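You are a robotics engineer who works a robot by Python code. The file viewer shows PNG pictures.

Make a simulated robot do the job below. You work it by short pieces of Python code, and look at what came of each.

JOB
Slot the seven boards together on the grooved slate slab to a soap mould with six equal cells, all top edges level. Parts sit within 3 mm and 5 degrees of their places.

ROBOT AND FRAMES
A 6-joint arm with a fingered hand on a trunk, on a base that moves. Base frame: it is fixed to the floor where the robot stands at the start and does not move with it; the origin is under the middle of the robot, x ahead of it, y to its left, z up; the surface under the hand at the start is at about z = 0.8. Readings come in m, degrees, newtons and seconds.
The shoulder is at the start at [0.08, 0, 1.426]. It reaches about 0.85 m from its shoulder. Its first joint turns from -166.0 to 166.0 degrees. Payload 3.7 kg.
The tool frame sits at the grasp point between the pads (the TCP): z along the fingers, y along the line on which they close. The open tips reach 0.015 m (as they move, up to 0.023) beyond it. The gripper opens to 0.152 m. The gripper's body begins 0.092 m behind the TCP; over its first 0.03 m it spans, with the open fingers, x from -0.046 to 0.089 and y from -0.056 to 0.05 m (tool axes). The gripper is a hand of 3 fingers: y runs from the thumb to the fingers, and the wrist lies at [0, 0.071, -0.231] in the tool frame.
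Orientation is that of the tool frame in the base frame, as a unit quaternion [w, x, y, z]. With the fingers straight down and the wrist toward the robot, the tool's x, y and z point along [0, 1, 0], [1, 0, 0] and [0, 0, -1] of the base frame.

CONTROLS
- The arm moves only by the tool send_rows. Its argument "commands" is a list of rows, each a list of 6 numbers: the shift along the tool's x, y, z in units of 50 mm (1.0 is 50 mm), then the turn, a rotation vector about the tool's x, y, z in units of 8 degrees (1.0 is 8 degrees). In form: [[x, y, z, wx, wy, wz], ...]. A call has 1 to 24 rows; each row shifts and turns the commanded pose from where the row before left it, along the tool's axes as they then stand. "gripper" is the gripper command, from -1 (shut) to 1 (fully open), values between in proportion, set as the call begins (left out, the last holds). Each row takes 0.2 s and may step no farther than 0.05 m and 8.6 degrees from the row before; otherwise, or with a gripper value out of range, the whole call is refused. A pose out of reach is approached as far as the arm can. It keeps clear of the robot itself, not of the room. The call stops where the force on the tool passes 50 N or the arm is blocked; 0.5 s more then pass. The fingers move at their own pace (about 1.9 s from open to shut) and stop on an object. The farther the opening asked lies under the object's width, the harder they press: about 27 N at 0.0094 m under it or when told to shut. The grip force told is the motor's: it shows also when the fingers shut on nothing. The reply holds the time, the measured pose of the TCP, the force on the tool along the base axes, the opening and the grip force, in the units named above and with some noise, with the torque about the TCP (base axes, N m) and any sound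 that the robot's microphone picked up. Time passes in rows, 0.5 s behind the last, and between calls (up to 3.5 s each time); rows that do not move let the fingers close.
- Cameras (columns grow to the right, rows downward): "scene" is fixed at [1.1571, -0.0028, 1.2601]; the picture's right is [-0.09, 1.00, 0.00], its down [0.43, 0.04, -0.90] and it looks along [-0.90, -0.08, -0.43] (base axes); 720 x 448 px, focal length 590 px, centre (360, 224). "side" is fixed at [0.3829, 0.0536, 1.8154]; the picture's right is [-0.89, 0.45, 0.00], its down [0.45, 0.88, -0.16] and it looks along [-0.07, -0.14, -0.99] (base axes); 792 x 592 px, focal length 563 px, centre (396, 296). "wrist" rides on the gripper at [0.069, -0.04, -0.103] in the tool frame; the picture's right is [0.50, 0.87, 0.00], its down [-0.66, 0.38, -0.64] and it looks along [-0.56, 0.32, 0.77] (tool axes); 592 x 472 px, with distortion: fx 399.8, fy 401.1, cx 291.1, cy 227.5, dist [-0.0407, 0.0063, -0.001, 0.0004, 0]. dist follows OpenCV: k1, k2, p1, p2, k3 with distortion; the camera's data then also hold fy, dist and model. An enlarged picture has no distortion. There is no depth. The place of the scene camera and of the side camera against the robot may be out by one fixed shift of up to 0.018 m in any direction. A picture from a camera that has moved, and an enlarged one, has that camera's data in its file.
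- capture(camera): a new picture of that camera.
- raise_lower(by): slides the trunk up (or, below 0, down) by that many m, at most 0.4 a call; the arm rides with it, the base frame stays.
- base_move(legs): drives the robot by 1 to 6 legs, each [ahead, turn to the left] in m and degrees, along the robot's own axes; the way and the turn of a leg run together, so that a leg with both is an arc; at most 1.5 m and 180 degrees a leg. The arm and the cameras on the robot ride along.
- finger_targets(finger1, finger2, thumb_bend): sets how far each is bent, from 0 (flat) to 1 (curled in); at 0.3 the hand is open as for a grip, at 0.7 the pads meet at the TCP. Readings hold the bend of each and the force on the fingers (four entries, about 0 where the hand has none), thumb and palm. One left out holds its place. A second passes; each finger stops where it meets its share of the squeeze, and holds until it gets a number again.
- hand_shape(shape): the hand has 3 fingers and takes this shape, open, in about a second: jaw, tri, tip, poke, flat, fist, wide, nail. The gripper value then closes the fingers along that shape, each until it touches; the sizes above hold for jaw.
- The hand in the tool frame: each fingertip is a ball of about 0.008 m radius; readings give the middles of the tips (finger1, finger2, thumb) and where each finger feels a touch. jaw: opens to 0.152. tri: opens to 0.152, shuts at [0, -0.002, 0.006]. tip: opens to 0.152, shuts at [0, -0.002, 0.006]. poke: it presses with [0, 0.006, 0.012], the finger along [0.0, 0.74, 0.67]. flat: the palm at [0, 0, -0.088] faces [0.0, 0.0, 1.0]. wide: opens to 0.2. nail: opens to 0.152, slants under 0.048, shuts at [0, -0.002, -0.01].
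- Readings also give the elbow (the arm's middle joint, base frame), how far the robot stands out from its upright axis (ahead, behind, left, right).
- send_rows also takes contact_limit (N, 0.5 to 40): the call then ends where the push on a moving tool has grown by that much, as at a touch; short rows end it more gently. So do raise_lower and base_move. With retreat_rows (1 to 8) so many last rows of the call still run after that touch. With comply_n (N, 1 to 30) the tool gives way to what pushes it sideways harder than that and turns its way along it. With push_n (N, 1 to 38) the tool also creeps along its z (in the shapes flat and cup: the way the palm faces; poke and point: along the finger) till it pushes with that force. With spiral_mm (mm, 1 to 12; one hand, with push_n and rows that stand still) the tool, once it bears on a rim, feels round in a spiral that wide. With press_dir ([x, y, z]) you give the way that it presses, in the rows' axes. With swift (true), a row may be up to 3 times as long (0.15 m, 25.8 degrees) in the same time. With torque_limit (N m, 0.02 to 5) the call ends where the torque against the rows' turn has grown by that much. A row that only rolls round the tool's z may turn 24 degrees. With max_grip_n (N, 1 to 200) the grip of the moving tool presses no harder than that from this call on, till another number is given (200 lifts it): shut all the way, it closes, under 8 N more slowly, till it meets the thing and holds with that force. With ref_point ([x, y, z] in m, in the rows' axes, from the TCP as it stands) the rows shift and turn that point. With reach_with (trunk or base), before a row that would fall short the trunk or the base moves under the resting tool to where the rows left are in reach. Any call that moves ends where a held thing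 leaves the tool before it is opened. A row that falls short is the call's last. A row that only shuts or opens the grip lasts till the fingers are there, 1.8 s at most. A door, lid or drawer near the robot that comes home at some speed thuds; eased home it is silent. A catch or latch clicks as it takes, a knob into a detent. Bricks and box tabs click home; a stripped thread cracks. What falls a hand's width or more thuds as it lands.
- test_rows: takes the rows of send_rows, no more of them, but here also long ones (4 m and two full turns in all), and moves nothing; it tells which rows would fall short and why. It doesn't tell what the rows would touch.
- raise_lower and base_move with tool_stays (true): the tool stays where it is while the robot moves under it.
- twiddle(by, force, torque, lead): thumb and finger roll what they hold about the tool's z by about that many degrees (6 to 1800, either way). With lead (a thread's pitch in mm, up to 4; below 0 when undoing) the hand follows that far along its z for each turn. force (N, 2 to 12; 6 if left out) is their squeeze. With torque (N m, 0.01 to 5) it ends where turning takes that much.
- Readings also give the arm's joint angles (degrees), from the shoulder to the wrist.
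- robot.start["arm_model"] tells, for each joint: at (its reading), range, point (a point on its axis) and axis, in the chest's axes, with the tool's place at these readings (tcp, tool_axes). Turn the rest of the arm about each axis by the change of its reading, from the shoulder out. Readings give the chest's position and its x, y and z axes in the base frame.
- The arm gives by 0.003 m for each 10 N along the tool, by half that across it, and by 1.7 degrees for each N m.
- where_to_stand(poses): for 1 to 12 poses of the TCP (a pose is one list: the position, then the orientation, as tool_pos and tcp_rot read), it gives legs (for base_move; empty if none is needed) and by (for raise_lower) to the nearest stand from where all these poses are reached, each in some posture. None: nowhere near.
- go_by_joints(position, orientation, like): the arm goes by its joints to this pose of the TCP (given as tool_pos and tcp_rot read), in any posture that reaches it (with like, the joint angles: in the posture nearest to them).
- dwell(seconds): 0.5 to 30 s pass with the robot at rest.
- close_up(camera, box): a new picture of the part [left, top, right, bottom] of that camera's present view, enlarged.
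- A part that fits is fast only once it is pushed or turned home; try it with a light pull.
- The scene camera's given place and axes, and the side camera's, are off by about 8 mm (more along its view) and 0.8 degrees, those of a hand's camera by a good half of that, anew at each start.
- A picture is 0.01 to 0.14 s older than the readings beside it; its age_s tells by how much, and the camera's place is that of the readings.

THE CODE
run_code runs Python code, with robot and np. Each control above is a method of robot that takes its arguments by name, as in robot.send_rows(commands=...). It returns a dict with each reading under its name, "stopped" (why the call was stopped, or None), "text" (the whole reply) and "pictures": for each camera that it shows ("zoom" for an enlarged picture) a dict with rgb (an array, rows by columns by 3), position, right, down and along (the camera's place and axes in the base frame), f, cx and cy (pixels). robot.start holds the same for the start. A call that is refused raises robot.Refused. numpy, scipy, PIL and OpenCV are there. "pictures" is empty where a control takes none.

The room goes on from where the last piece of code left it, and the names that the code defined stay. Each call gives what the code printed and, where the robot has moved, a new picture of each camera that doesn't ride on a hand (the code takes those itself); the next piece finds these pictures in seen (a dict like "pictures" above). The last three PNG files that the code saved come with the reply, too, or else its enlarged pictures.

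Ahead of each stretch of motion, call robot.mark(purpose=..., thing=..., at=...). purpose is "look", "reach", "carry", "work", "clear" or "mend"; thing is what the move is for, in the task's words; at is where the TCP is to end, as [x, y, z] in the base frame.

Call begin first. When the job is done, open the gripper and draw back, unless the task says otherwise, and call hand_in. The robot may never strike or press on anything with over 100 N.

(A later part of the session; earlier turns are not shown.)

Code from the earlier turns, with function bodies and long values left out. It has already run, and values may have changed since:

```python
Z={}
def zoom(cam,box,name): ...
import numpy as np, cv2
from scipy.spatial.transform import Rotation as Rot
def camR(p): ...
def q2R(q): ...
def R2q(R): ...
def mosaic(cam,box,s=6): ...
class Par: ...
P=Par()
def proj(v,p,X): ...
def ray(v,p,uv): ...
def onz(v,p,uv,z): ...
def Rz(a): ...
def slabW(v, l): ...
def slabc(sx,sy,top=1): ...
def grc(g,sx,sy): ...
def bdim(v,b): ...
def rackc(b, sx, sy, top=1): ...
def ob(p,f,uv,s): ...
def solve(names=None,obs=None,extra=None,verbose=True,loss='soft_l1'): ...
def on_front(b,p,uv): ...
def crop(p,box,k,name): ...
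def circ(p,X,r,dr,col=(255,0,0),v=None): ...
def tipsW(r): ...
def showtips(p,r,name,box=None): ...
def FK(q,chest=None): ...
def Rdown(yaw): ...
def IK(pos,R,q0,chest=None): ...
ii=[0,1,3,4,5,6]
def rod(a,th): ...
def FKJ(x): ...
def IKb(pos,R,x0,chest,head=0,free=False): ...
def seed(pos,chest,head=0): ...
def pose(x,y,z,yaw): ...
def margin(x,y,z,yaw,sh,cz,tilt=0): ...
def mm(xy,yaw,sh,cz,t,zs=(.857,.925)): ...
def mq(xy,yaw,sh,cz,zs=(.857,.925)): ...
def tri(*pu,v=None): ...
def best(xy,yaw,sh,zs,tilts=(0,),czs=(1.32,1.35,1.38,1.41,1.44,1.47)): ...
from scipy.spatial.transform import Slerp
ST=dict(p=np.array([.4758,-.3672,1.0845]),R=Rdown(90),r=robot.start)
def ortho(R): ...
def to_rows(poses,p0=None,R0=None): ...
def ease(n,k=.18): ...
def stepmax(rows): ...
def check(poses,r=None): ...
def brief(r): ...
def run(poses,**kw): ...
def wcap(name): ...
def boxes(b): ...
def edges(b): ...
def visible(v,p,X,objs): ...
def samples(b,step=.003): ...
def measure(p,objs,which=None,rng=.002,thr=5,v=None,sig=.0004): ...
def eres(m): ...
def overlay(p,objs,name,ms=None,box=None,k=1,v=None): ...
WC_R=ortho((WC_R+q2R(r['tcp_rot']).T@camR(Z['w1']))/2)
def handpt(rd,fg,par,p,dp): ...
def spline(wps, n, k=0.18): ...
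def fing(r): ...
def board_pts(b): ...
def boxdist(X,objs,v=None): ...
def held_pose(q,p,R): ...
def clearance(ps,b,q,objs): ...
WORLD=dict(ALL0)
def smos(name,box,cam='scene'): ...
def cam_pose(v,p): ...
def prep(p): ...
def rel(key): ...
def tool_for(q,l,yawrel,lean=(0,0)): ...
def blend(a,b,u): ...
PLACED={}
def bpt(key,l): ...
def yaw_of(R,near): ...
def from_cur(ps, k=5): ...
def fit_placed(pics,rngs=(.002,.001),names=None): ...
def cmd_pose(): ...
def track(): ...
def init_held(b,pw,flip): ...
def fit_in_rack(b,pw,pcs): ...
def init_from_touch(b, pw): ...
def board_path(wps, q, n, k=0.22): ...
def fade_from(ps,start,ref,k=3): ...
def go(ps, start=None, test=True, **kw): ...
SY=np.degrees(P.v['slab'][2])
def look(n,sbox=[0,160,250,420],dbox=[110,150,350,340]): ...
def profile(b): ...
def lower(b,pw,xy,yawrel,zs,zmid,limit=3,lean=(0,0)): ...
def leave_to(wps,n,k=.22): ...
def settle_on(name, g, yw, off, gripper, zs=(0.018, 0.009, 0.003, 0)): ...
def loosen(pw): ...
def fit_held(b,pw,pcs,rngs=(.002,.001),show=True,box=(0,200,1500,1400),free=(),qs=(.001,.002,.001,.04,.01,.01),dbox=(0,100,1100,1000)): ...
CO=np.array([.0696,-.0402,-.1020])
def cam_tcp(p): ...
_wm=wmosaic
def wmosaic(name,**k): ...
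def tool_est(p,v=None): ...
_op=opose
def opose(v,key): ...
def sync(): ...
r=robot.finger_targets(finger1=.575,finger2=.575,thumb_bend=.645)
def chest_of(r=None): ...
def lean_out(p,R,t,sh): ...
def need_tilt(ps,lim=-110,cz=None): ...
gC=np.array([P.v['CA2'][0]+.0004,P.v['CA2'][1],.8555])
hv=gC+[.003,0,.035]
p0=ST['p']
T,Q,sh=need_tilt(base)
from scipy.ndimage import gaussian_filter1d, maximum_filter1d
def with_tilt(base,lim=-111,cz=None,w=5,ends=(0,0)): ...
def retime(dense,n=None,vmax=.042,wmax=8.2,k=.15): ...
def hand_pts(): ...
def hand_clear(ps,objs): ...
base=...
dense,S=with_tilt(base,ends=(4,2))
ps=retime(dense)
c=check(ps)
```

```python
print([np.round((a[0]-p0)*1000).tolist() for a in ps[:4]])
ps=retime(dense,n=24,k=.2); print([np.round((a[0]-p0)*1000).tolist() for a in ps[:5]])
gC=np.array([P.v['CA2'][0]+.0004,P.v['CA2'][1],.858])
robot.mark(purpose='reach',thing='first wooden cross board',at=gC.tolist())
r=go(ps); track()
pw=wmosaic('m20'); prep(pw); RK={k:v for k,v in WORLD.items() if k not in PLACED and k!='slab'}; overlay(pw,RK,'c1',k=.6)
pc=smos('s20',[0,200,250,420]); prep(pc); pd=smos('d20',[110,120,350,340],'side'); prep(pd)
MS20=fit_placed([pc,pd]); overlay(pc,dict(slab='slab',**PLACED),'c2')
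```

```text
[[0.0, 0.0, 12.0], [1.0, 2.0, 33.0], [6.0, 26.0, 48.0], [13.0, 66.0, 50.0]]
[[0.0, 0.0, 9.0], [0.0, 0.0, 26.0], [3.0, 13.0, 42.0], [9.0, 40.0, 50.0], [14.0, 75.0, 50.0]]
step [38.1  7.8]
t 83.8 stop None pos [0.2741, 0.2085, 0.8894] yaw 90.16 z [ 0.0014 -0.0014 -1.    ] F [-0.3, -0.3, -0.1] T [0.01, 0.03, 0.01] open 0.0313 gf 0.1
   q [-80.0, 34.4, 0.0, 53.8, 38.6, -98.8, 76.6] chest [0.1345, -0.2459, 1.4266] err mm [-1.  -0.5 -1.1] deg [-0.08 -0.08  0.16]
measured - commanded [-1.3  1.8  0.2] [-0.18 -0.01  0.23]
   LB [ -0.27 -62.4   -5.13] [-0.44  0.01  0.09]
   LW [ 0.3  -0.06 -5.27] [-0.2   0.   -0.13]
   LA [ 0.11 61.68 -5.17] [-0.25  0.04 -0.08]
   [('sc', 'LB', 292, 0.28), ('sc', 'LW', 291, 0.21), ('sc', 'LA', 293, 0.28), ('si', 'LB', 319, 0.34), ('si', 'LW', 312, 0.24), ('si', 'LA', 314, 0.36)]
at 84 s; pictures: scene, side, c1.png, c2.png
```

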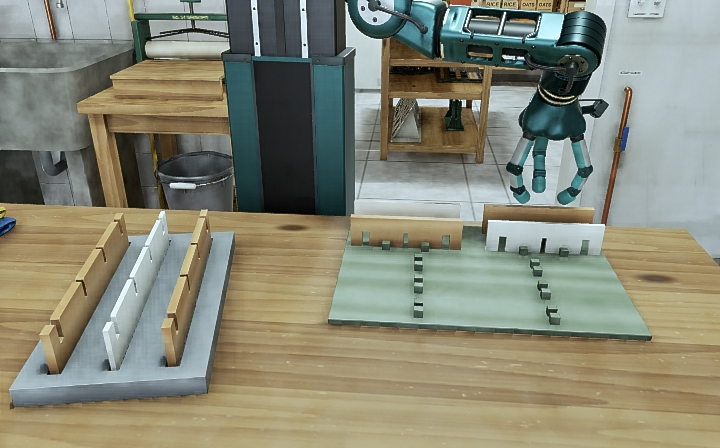

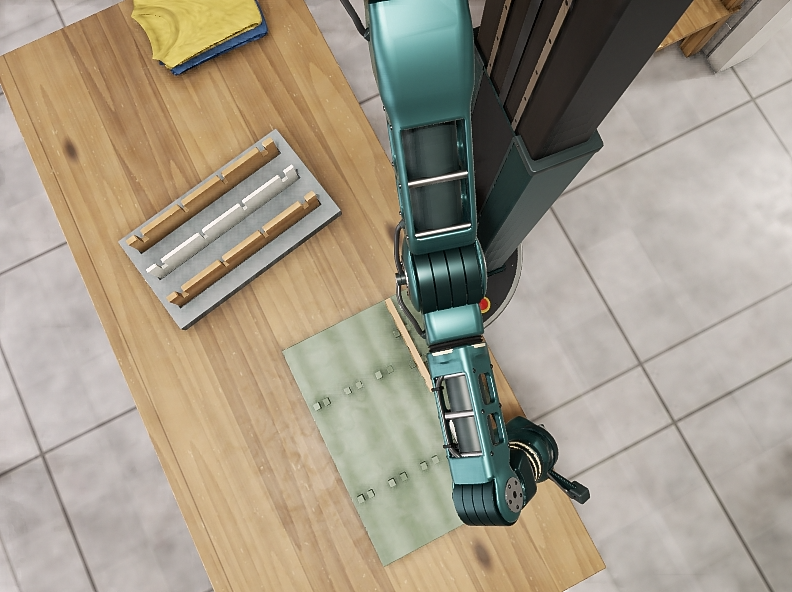

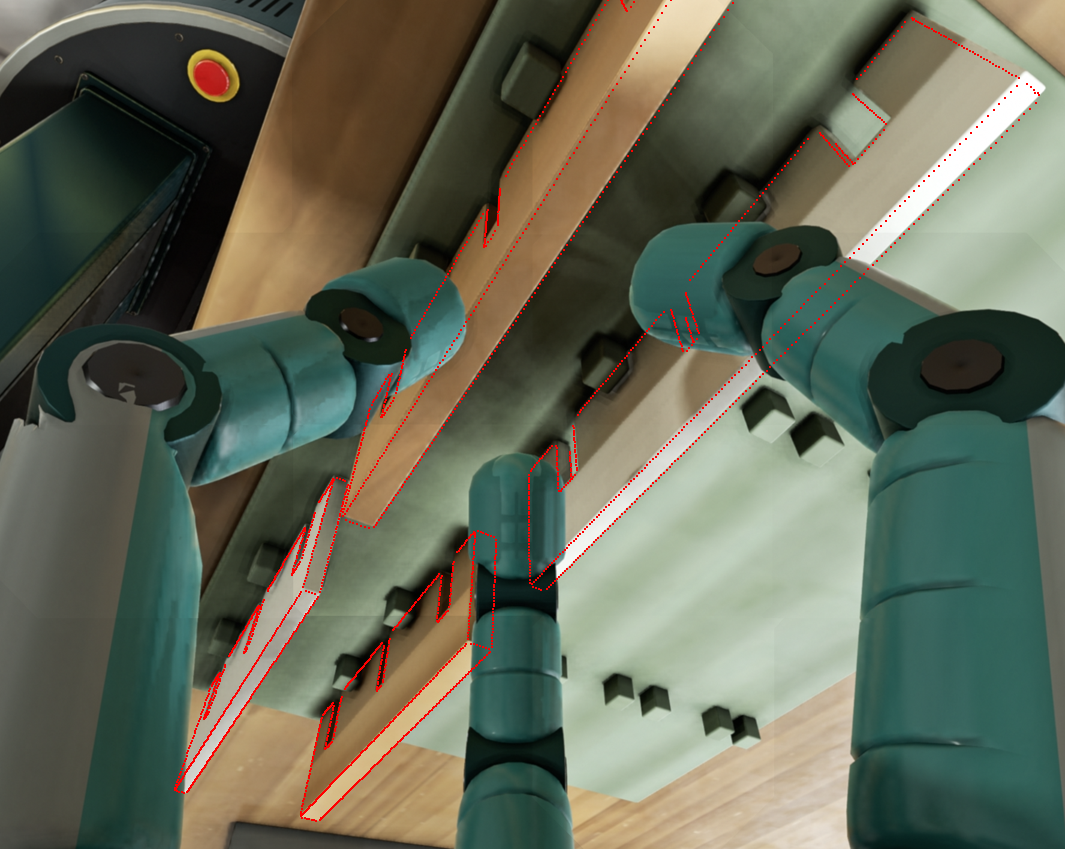

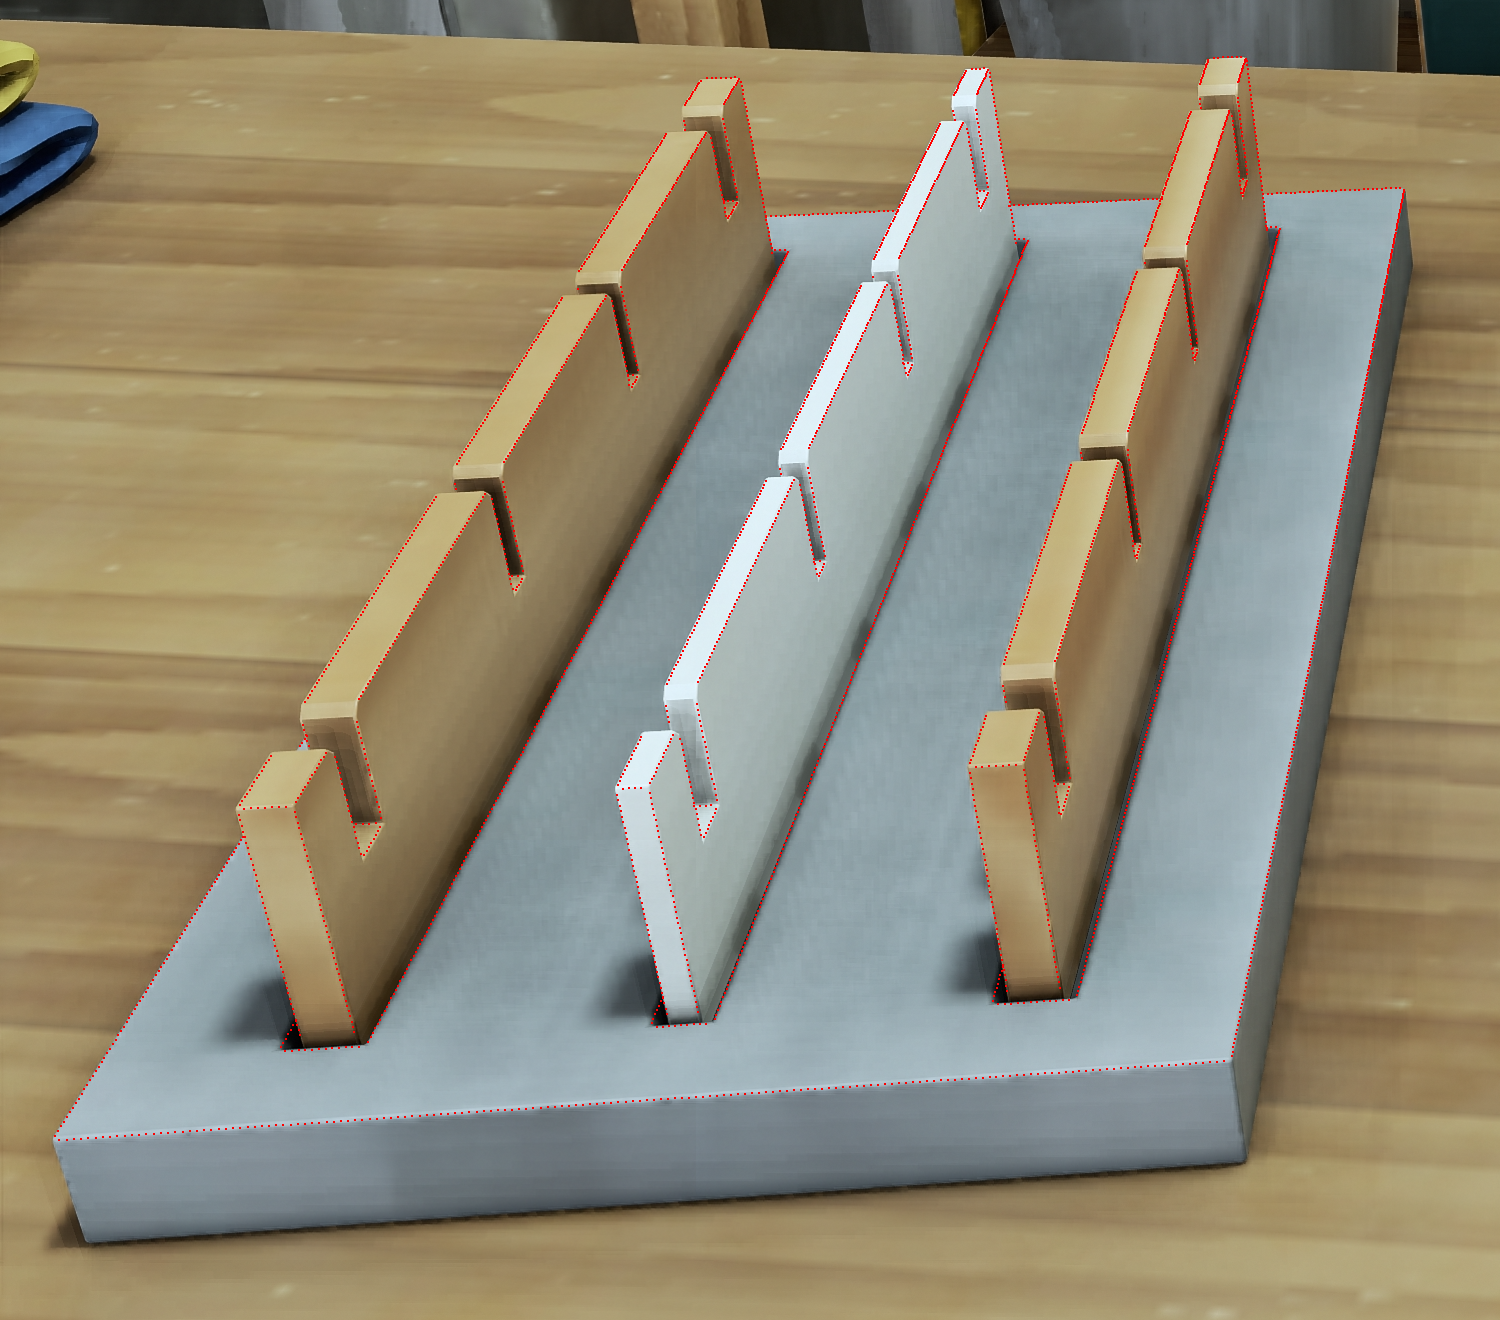

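```python
r=settle_on('m21',gC,np.degrees(P.v['CA2'][2]),[.003,0,0],-.49)
def check_straddle(name,b,flip):
    pw=wmosaic(name); prep(pw); RK={k:v for k,v in WORLD.items() if k not in PLACED and k!='slab'}
    ms=measure(pw,RK,rng=.0015,sig=.001,thr=3); solve([pw['dp']],obs=[],extra=[eres(m) for m in ms]); init_held(b,pw,flip); return P.v['h'+b]
q=check_straddle('m22','CA2',0)
def grip(name,b,f,th,sbox):
    r=robot.finger_targets(finger1=f,finger2=f,thumb_bend=th); ST['r']=r; brief(r); fing(r)
    pw=wmosaic('m'+name); prep(pw); pc=smos('s'+name,sbox); prep(pc); pc['dp']=pw['dp']
    init_from_touch(b,pw); O=fit_in_rack(b,pw,[pc]); overlay(pc,O,'c2'); return pw
FLIP=0
if -.002<q[1]<.001: pw=grip('23','CA2',.648,.725,[470,160,620,270])
```

```text
rms 0.40100684624363264 max 1.7030758216735618
dp_m21 [ 0.0003 -0.0005  0.0002  0.0014  0.0002 -0.0009] [0.0001 0.0002 0.0002 0.001  0.0013 0.0006]
step [9.  0.1]
t 85.2 stop None pos [0.273, 0.2082, 0.8578] yaw 89.76 z [ 0.  0. -1.] F [0.0, 0.7, 0.0] T [-0.02, 0.01, 0.0] open 0.039 gf 0.1
   q [-80.1, 36.1, 0.0, 43.3, 38.3, -91.6, 71.5] chest [0.1347, -0.2456, 1.4266] err mm [ 0.9 -0.8 -0.2] deg [ 0.    0.   -0.18]
   bend [0.6, 0.6, 0.6] ff [0.0, 0.0, 0.0, 0.0, 0.1, 0.1] tips [[0.0241, 0.0142, 0.0065], [-0.0236, 0.0141, 0.0056], [-0.0004, -0.0283, 0.0074]] touch None
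rms 0.3380439882953018 max 1.806180078834918
dp_m22 [ 0.0003  0.0002 -0.0007  0.0018 -0.0002  0.0005] [0.0001 0.0001 0.0002 0.0011 0.0012 0.0006]
init [ 1.1 -1.5 47.9] [ 0.03  0.13 -0.22]
t 86.5 stop None pos [0.2727, 0.208, 0.8582] yaw 89.76 z [ 0.  0. -1.] F [-0.6, 0.6, 2.1] T [0.0, -0.02, -0.02] open 0.0129 gf 14.7
   q [-80.1, 36.0, 0.0, 43.5, 38.3, -91.7, 71.6] chest [0.1346, -0.2458, 1.4266] err mm [ 0.6 -1.   0.2] deg [ 0.    0.   -0.18]
   bend [0.63, 0.63, 0.7] ff [7.2, 7.0, 0.0, 0.1, 14.5, 0.1] tips [[0.0178, 0.0113, 0.0071], [-0.0176, 0.0113, 0.0071], [-0.0006, -0.0112, 0.0065]] touch [[0.0172, 0.0048, 0.0075], [-0.0182, 0.0051, 0.0072], [-0.0001, -0.0049, 0.0078]]
init [ 1.7 -0.9 49.1] [-0.02  0.22 -0.26]
lean from touch 1.300883269536767
held [ 1.3 -0.9 48.7] [ 1.13  0.04 -0.04] dp [-0.1  0.3 -0.6  2.4 -0.4  1.3]
at 86 s; pictures: scene, side, c1.png, c2.png
```

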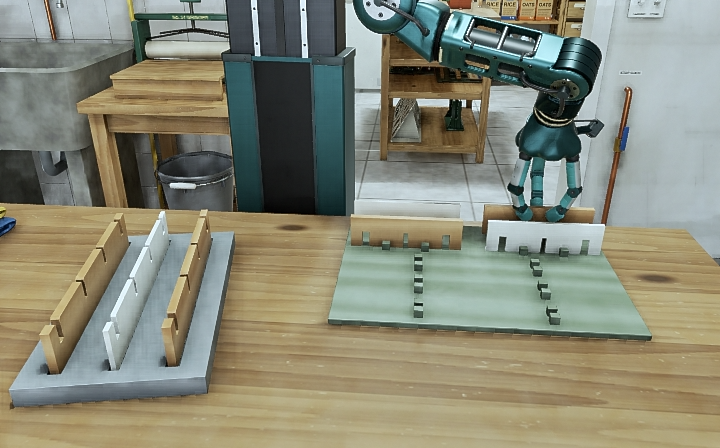

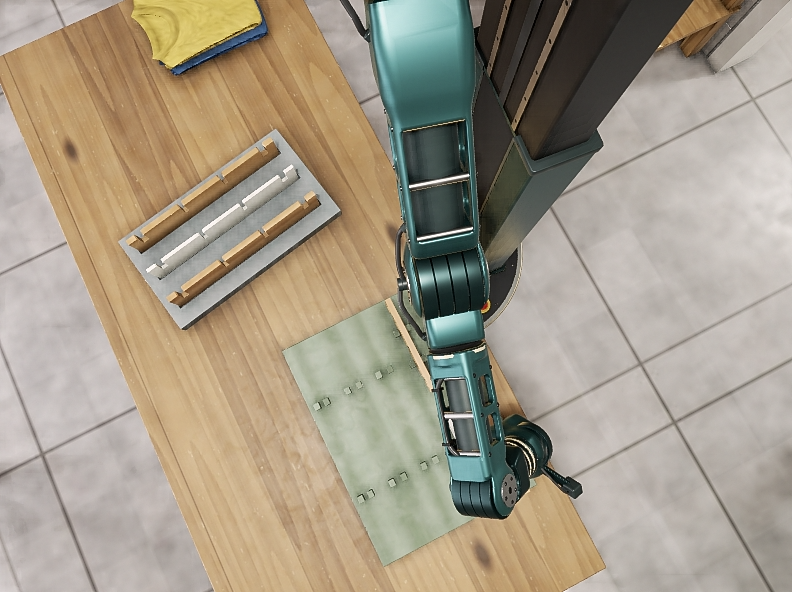

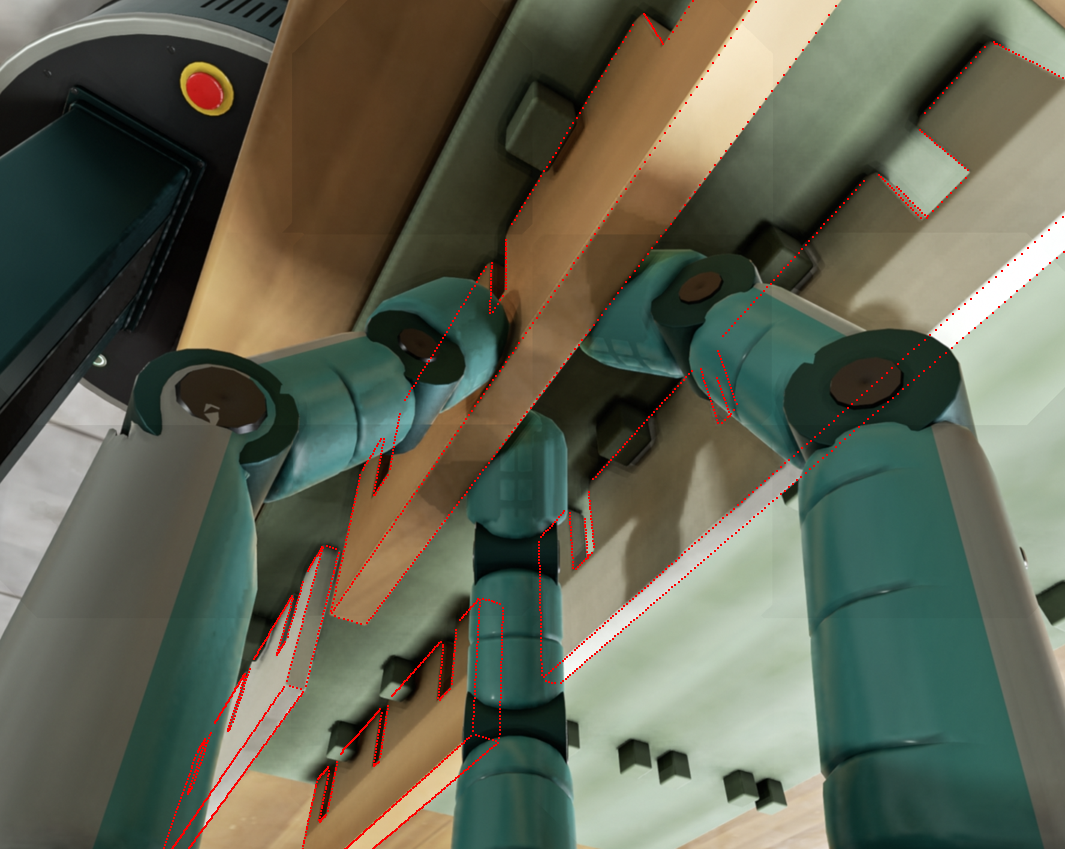

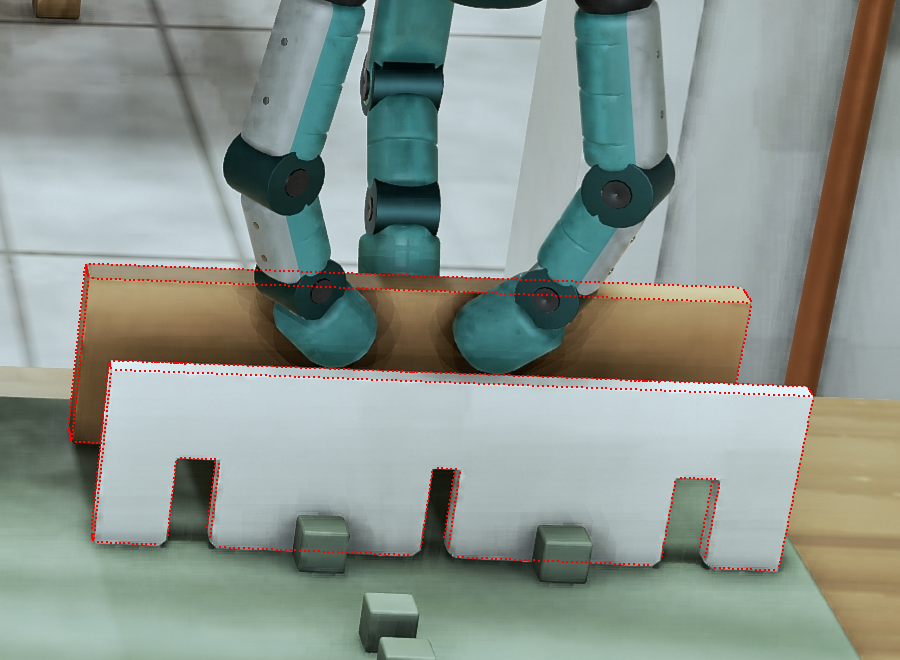

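```python
def plan_cross(b,X,via,cz=None,hover=.0565,lim=-111):
    q=P.v['h'+b].copy(); f0=opose(P.v,b)[1]; y0=np.degrees(P.v[b][2]); G=slabW(P.v,[X,0,hover]); ye=SY-90
    wps=[(f0,y0),(f0+[0,0,.025],y0),(f0+[.002,-.004,.062],y0-4)]+via(f0,G)+[(G+[.002,.012,.014],ye+5),(G,ye)]
    dense=board_path(wps,q,80,.001); c0=cmd_pose(); ref=board_path(wps[:2],q,1)[0]; ref=(ref[0]-[0,0,.025],ref[1])
    dense=fade_from(dense,c0,ref,5); ST['p'],ST['R']=c0
    return dense,q
del WORLD['CA2']
dense,q=plan_cross('CA2',-.128,lambda f0,G:[((.33,.14,.89),50),((.425,-.02,.897),5),((.44,-.21,.897),-40)])
T,Q,sh=need_tilt(dense,-112); print(T); print(np.round(Q[::8]))
i0=next(i for i,a in enumerate(dense) if a[0][2]>ST['p'][2]+.058)
A=retime(dense[:i0+1],n=5,k=.3); keep=(ST['p'],ST['R']); ST['p'],ST['R']=A[-1]; B=retime(dense[i0+1:],n=24,k=.12); print(stepmax(to_rows(B))); ST['p'],ST['R']=keep
print(stepmax(to_rows(A)),clearance(A+B,'CA2',q,WORLD)); c=check(A+B); print(np.round(c.min(0),2),np.round(c.max(0),2))
print(robot.test_rows(commands=to_rows(([A[2],A[-1]]+B[:-2:2]+B[-2:])))['text'])
```

```text
[0. 0. 0. 0. 0. 0. 0. 0. 0. 0. 0. 0. 0. 0. 0. 0. 0. 0. 0. 0. 0. 0. 0. 0. 0. 0. 0. 0. 0. 0. 0. 0. 0. 0. 0. 0. 0. 0. 0. 0. 0. 0. 0. 0. 0. 0. 0. 0. 0. 0. 0. 0. 0.
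 0. 0. 0. 0. 0. 0. 0. 0. 0. 0. 0. 0. 0. 0. 0. 0. 0. 0. 0. 0. 0. 0. 0. 0. 0. 0. 0.]
[[ -80.   35.   48.   38.  -94.   73.]
 [ -80.   29.   71.   40. -103.   90.]
 [ -74.   22.   86.   39. -100.  106.]
 [ -68.   14.   99.   37.  -97.  119.]
 [ -57.    6.  110.   34.  -96.  126.]
 [ -45.   -1.  119.   32.  -94.  132.]
 [ -32.   -9.  127.   30.  -92.  136.]
 [ -16.  -15.  132.   29.  -91.  136.]
 [   4.  -18.  135.   30.  -91.  134.]
 [  27.  -21.  136.   33.  -93.  129.]]
(np.float64(37.06755014988792), np.float64(7.696972050698978))
(np.float64(16.16996913940308), np.float64(1.467789252658373)) [38, 38, 37, 36, 36, 35, 33, 26, 27, 29, 31, 33, 34, 35, 37, 37, 38, 38, 39, 43, 53, 41, 22, 22, 22, 21, 20, 14, 6]
[ -80.49  -20.71   46.7    29.23 -103.14   72.86    0.      0.14   -0.27    1.08] [ 40.32  35.07 136.28  39.86 -88.72 136.59   0.03   0.27  -0.04   1.17]
every row is in reach
fingertips at the last pose, as now bent (base frame): [[0.389, -0.382, 0.922], [0.382, -0.347, 0.923], [0.407, -0.36, 0.922]]
at 86 s; pictures: scene, side
```

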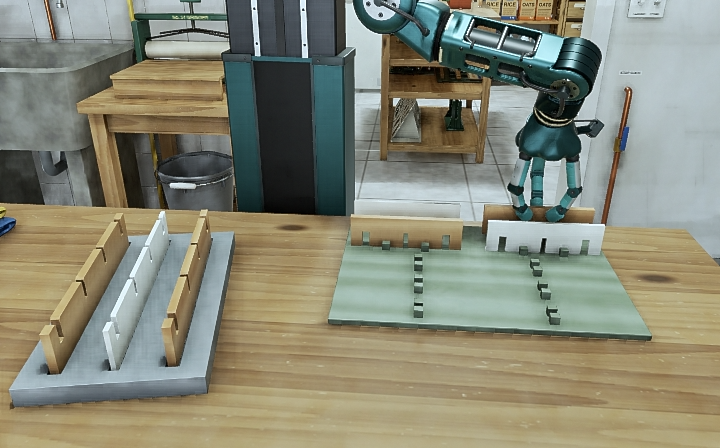

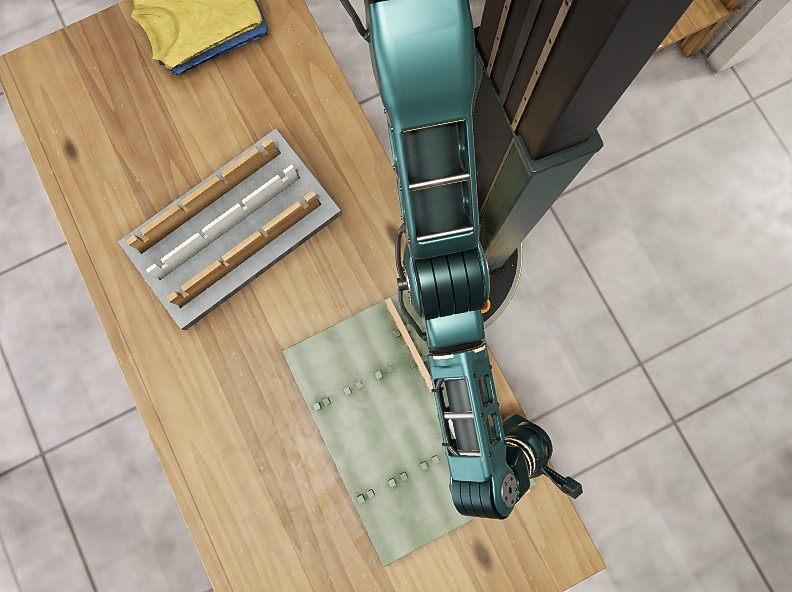

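```python
robot.mark(purpose='carry',thing='first wooden cross board to the end slots',at=(B[-1][0]-[0,0,.037]).tolist())
r=go(A); assert r['stopped'] is None and r['gripper_force']>8; fing(r)
r=go(B); fing(r)
pw,pc,pd=look('24',sbox=[40,130,270,330],dbox=[160,110,350,300]); MS24=fit_held('CA2',pw,[pc,pd],box=None,dbox=None,qs=(.002,.002,.001,.04,.02,.01))
```

```text
step [16.2  1.5]
t 87.8 stop None pos [0.2728, 0.2031, 0.9164] yaw 86.51 z [ 0.0211 -0.0049 -0.9998] F [0.3, -1.2, -0.5] T [0.0, -0.01, 0.01] open 0.0125 gf 18.8
   q [-80.5, 31.4, 0.0, 65.6, 38.9, -103.0, 85.2] chest [0.1347, -0.2457, 1.4266] err mm [-0.3 -1.6 -1.1] deg [-0.17 -0.08 -0.29]
   bend [0.63, 0.63, 0.7] ff [9.3, 9.1, 0.0, 0.0, 18.5, 0.0] tips [[0.0184, 0.0094, 0.0068], [-0.0176, 0.0095, 0.007], [0.0002, -0.0097, 0.0072]] touch [[0.0177, 0.0053, 0.0073], [-0.0179, 0.005, 0.007], [0.0007, -0.0053, 0.0071]]
step [37.1  7.7]
t 93.1 stop None pos [0.3944, -0.3625, 0.9296] yaw -78.97 z [-0.0241 -0.0009 -0.9997] F [0.0, -0.6, -0.4] T [-0.01, -0.03, 0.03] open 0.0124 gf 18.1
   q [40.7, -20.7, 0.0, 132.9, 31.9, -89.1, 128.8] chest [0.1349, -0.246, 1.4266] err mm [-1.7 -0.2  0.3] deg [0.12 0.26 0.12]
   bend [0.63, 0.63, 0.7] ff [9.2, 9.1, 0.1, 0.0, 18.4, 0.0] tips [[0.0184, 0.0094, 0.0068], [-0.0176, 0.0095, 0.007], [0.0002, -0.0097, 0.0072]] touch [[0.0182, 0.005, 0.0071], [-0.0183, 0.0046, 0.008], [0.0001, -0.0046, 0.0068]]
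CA2 rel slab [-129.15    0.02   56.71] [ 0.24 -0.1   0.18] held [ 1.6 -1.  48.2] [ 1.25  0.24 -0.08] dp [-0.1 -0.2  0.3  3.3 -0.8 -0.1]
   [('wr', 'slab', 69, 0.16), ('wr', 'LB', 4, 0.31), ('wr', 'LW', 88, 0.21), ('wr', 'LA', 48, 0.26), ('wr', 'CA2', 142, 0.12), ('sc', 'CA2', 247, 0.16), ('si', 'CA2', 135, 0.09)]
at 93 s; pictures: scene, side, c1.png, c2.png, c3.png
```

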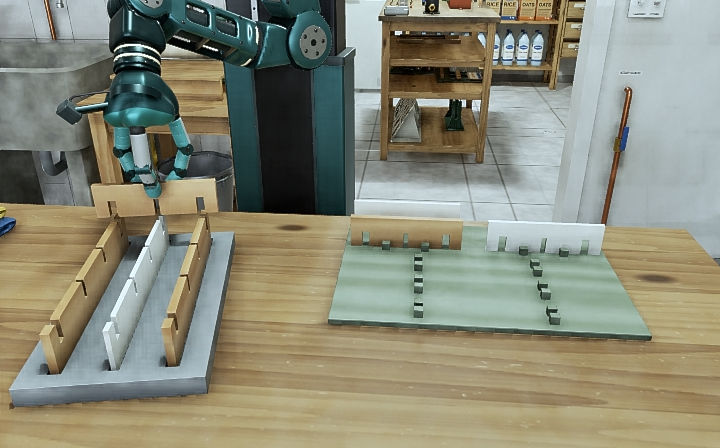

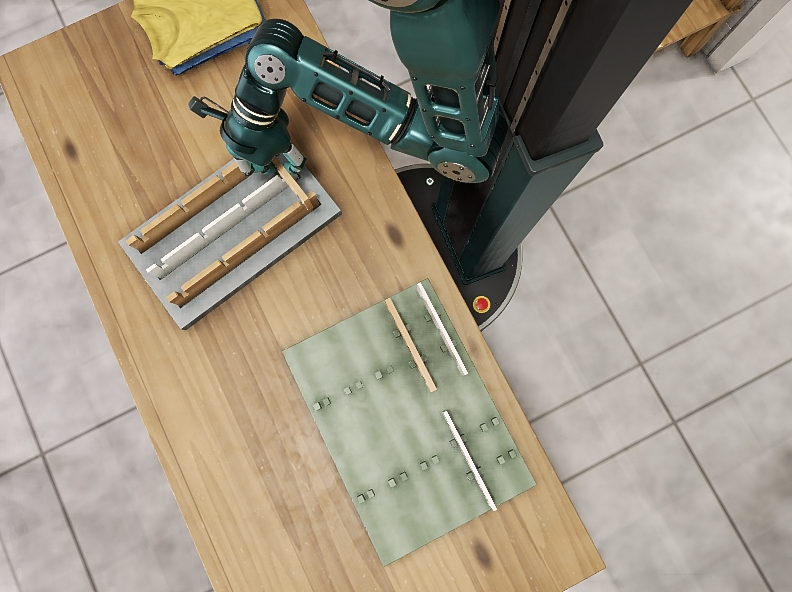

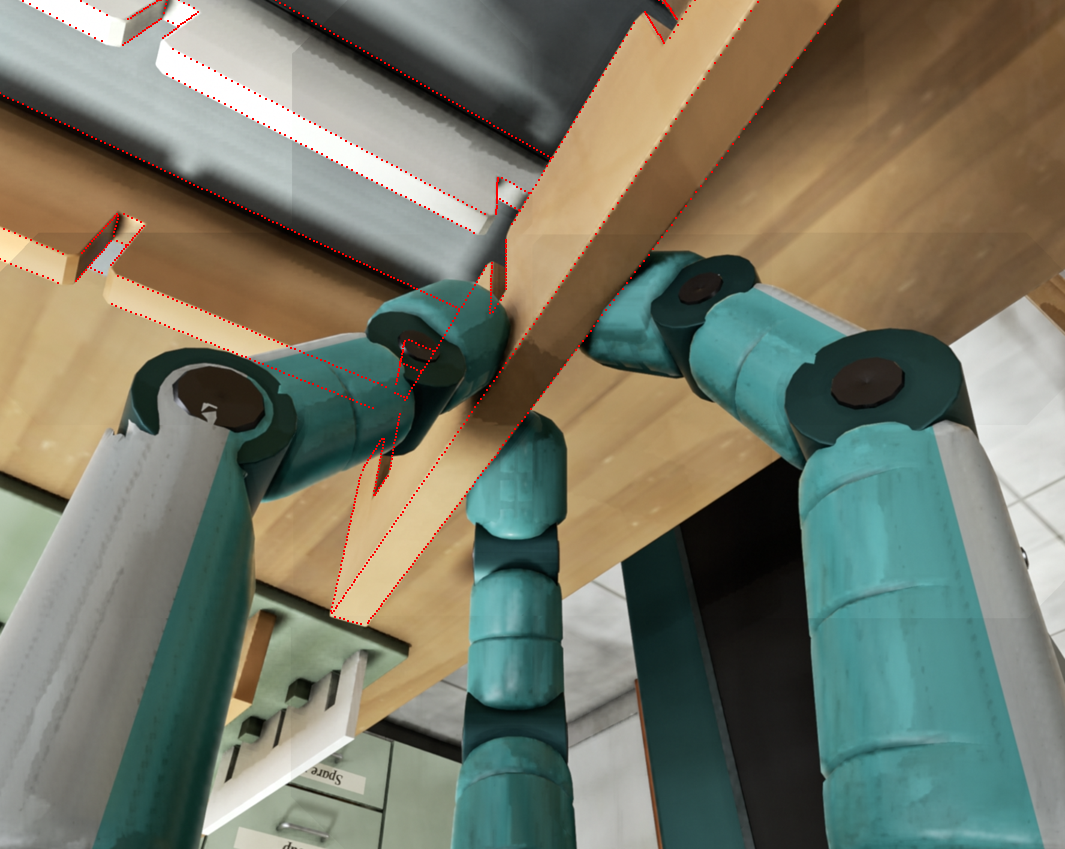

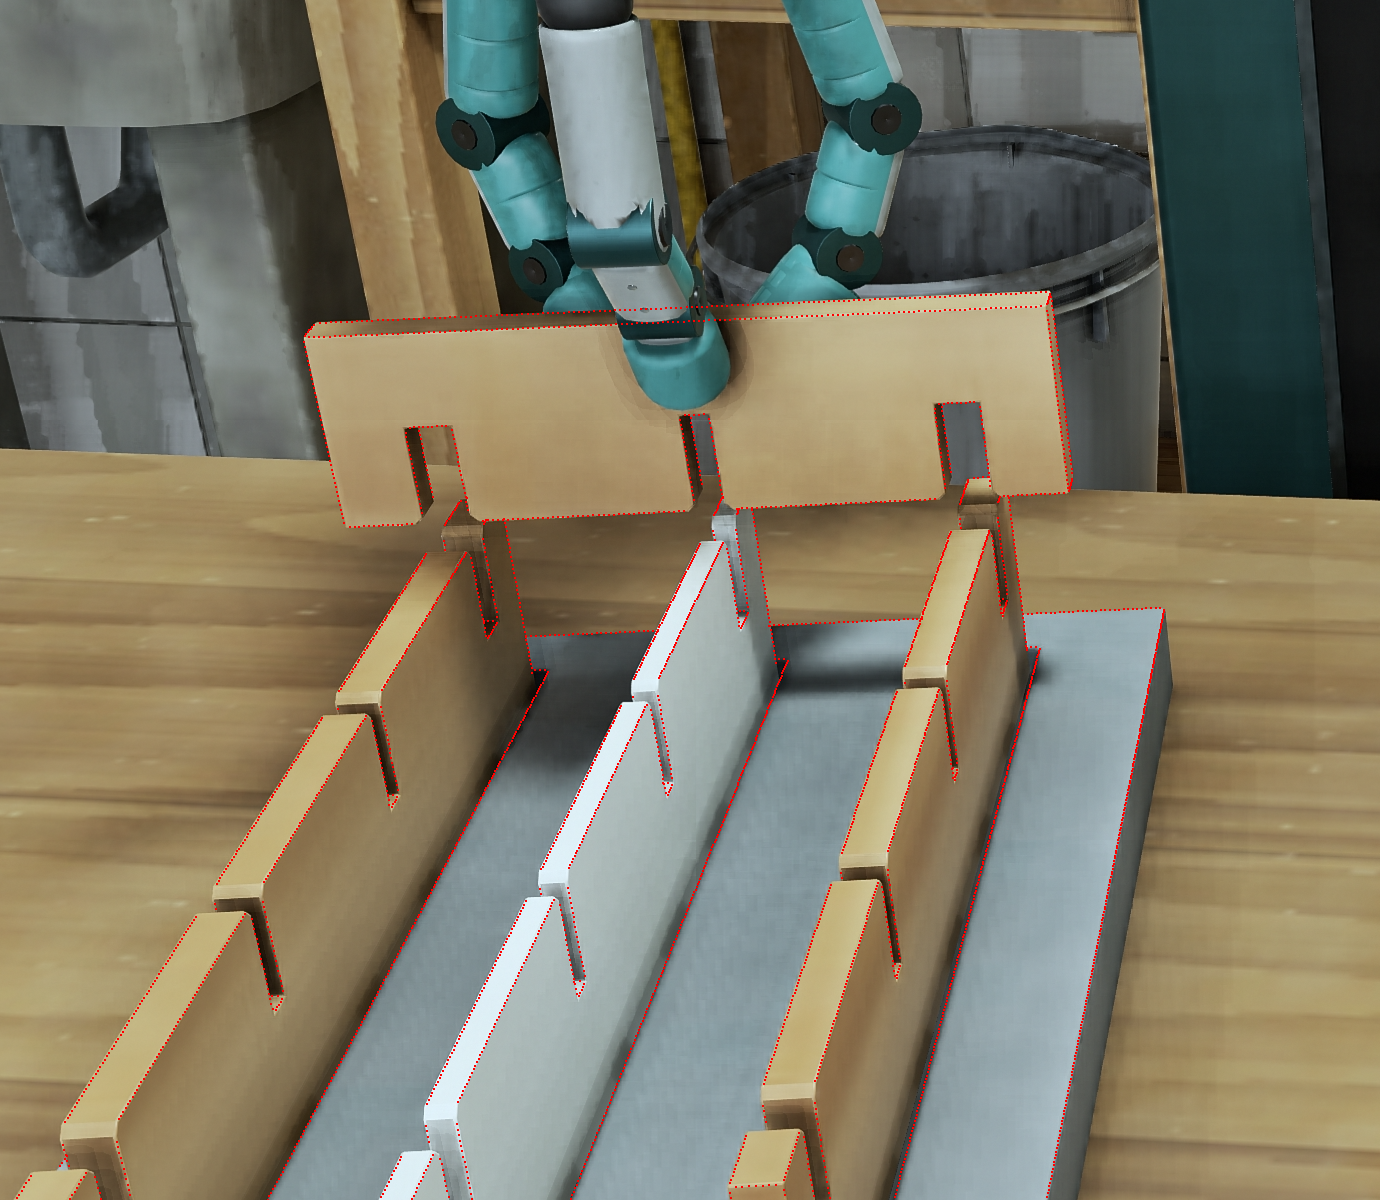

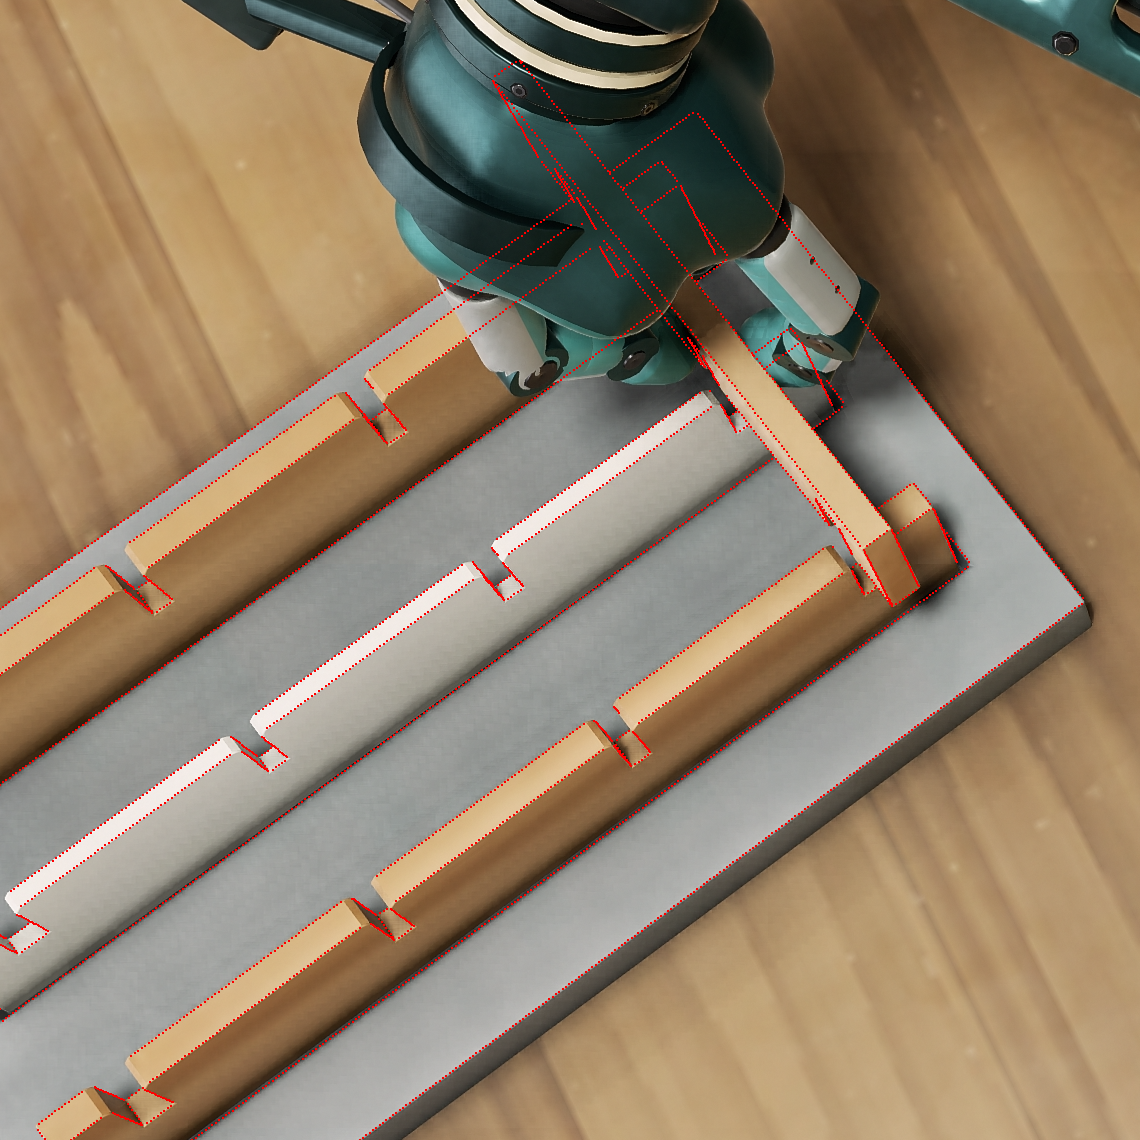

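```python
def slot_xy(X):
    Rs,ts=opose(P.v,'slab'); o=[]
    for b,y in(('LB',-.062),('LW',0),('LA',.062)):
        R,t=opose(P.v,PLACED[b]); c=Rs.T@(t+R@np.array([-X,0,.04])-ts); o.append([c[0],c[1]-y])
    o=np.array(o); print('slots',np.round(o*1000,2).tolist()); return (o.max(0)+o.min(0))/2
xy=slot_xy(-.128)
def descend(b,pw,xy,zs,limit=5,nb=2):
    ST['p'],ST['R']=tool_est(pw); q=P.v['h'+b]; cur=(ST['p'],ST['R']); z0=rel(('held','h'+b,pw))[0][2]/1000
    ref=tool_for(q,[xy[0],xy[1],z0],-90); ps=fade_from([tool_for(q,[xy[0],xy[1],z],-90) for z in zs],cur,ref,nb)
    r=run(ps,contact_limit=limit); fing(r); return r
r=descend('CA2',pw,xy,(.055,.052,.047,.042,.037,.032,.0285))
pw,pc,pd=look('25',sbox=[40,130,270,330],dbox=[160,110,350,300]); MS25=fit_held('CA2',pw,[pc,pd],box=None,dbox=None,qs=(.0005,.0005,.0005,.01,.005,.005))
```

```text
slots [[-128.26, -0.29], [-127.7, 0.37], [-127.87, 0.02]]
t 94.8 stop None pos [0.3964, -0.3619, 0.8994] yaw -79.53 z [-0.0233 -0.0092 -0.9997] F [-1.2, 0.9, -0.6] T [0.01, 0.03, 0.0] open 0.0124 gf 18.2
   q [39.5, -21.8, 0.0, 127.4, 31.2, -82.4, 126.4] chest [0.1347, -0.2459, 1.4266] err mm [ 0.3  0.2 -1.4] deg [-0.53  0.06 -0.41]
   bend [0.63, 0.63, 0.7] ff [9.3, 9.4, 0.0, 0.0, 18.4, 0.0] tips [[0.0184, 0.0094, 0.0068], [-0.0176, 0.0095, 0.007], [0.0002, -0.0097, 0.0072]] touch [[0.0178, 0.0051, 0.0064], [-0.0178, 0.0053, 0.0071], [-0.0009, -0.005, 0.0061]]
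CA2 rel slab [-127.3    -0.49   28.46] [-0.26  0.06 -0.36] held [ 1.5 -0.9 48.4] [ 1.13  0.01 -0.02] dp [ 1.1  0.4 -0.6 -1.5 -1.9 -1. ]
   [('wr', 'slab', 83, 0.44), ('wr', 'LB', 15, 0.27), ('wr', 'LW', 83, 0.22), ('wr', 'LA', 31, 0.34), ('wr', 'CA2', 133, 0.14), ('sc', 'CA2', 210, 0.11), ('si', 'CA2', 120, 0.1)]
at 95 s; pictures: scene, side, c1.png, c2.png, c3.png
```

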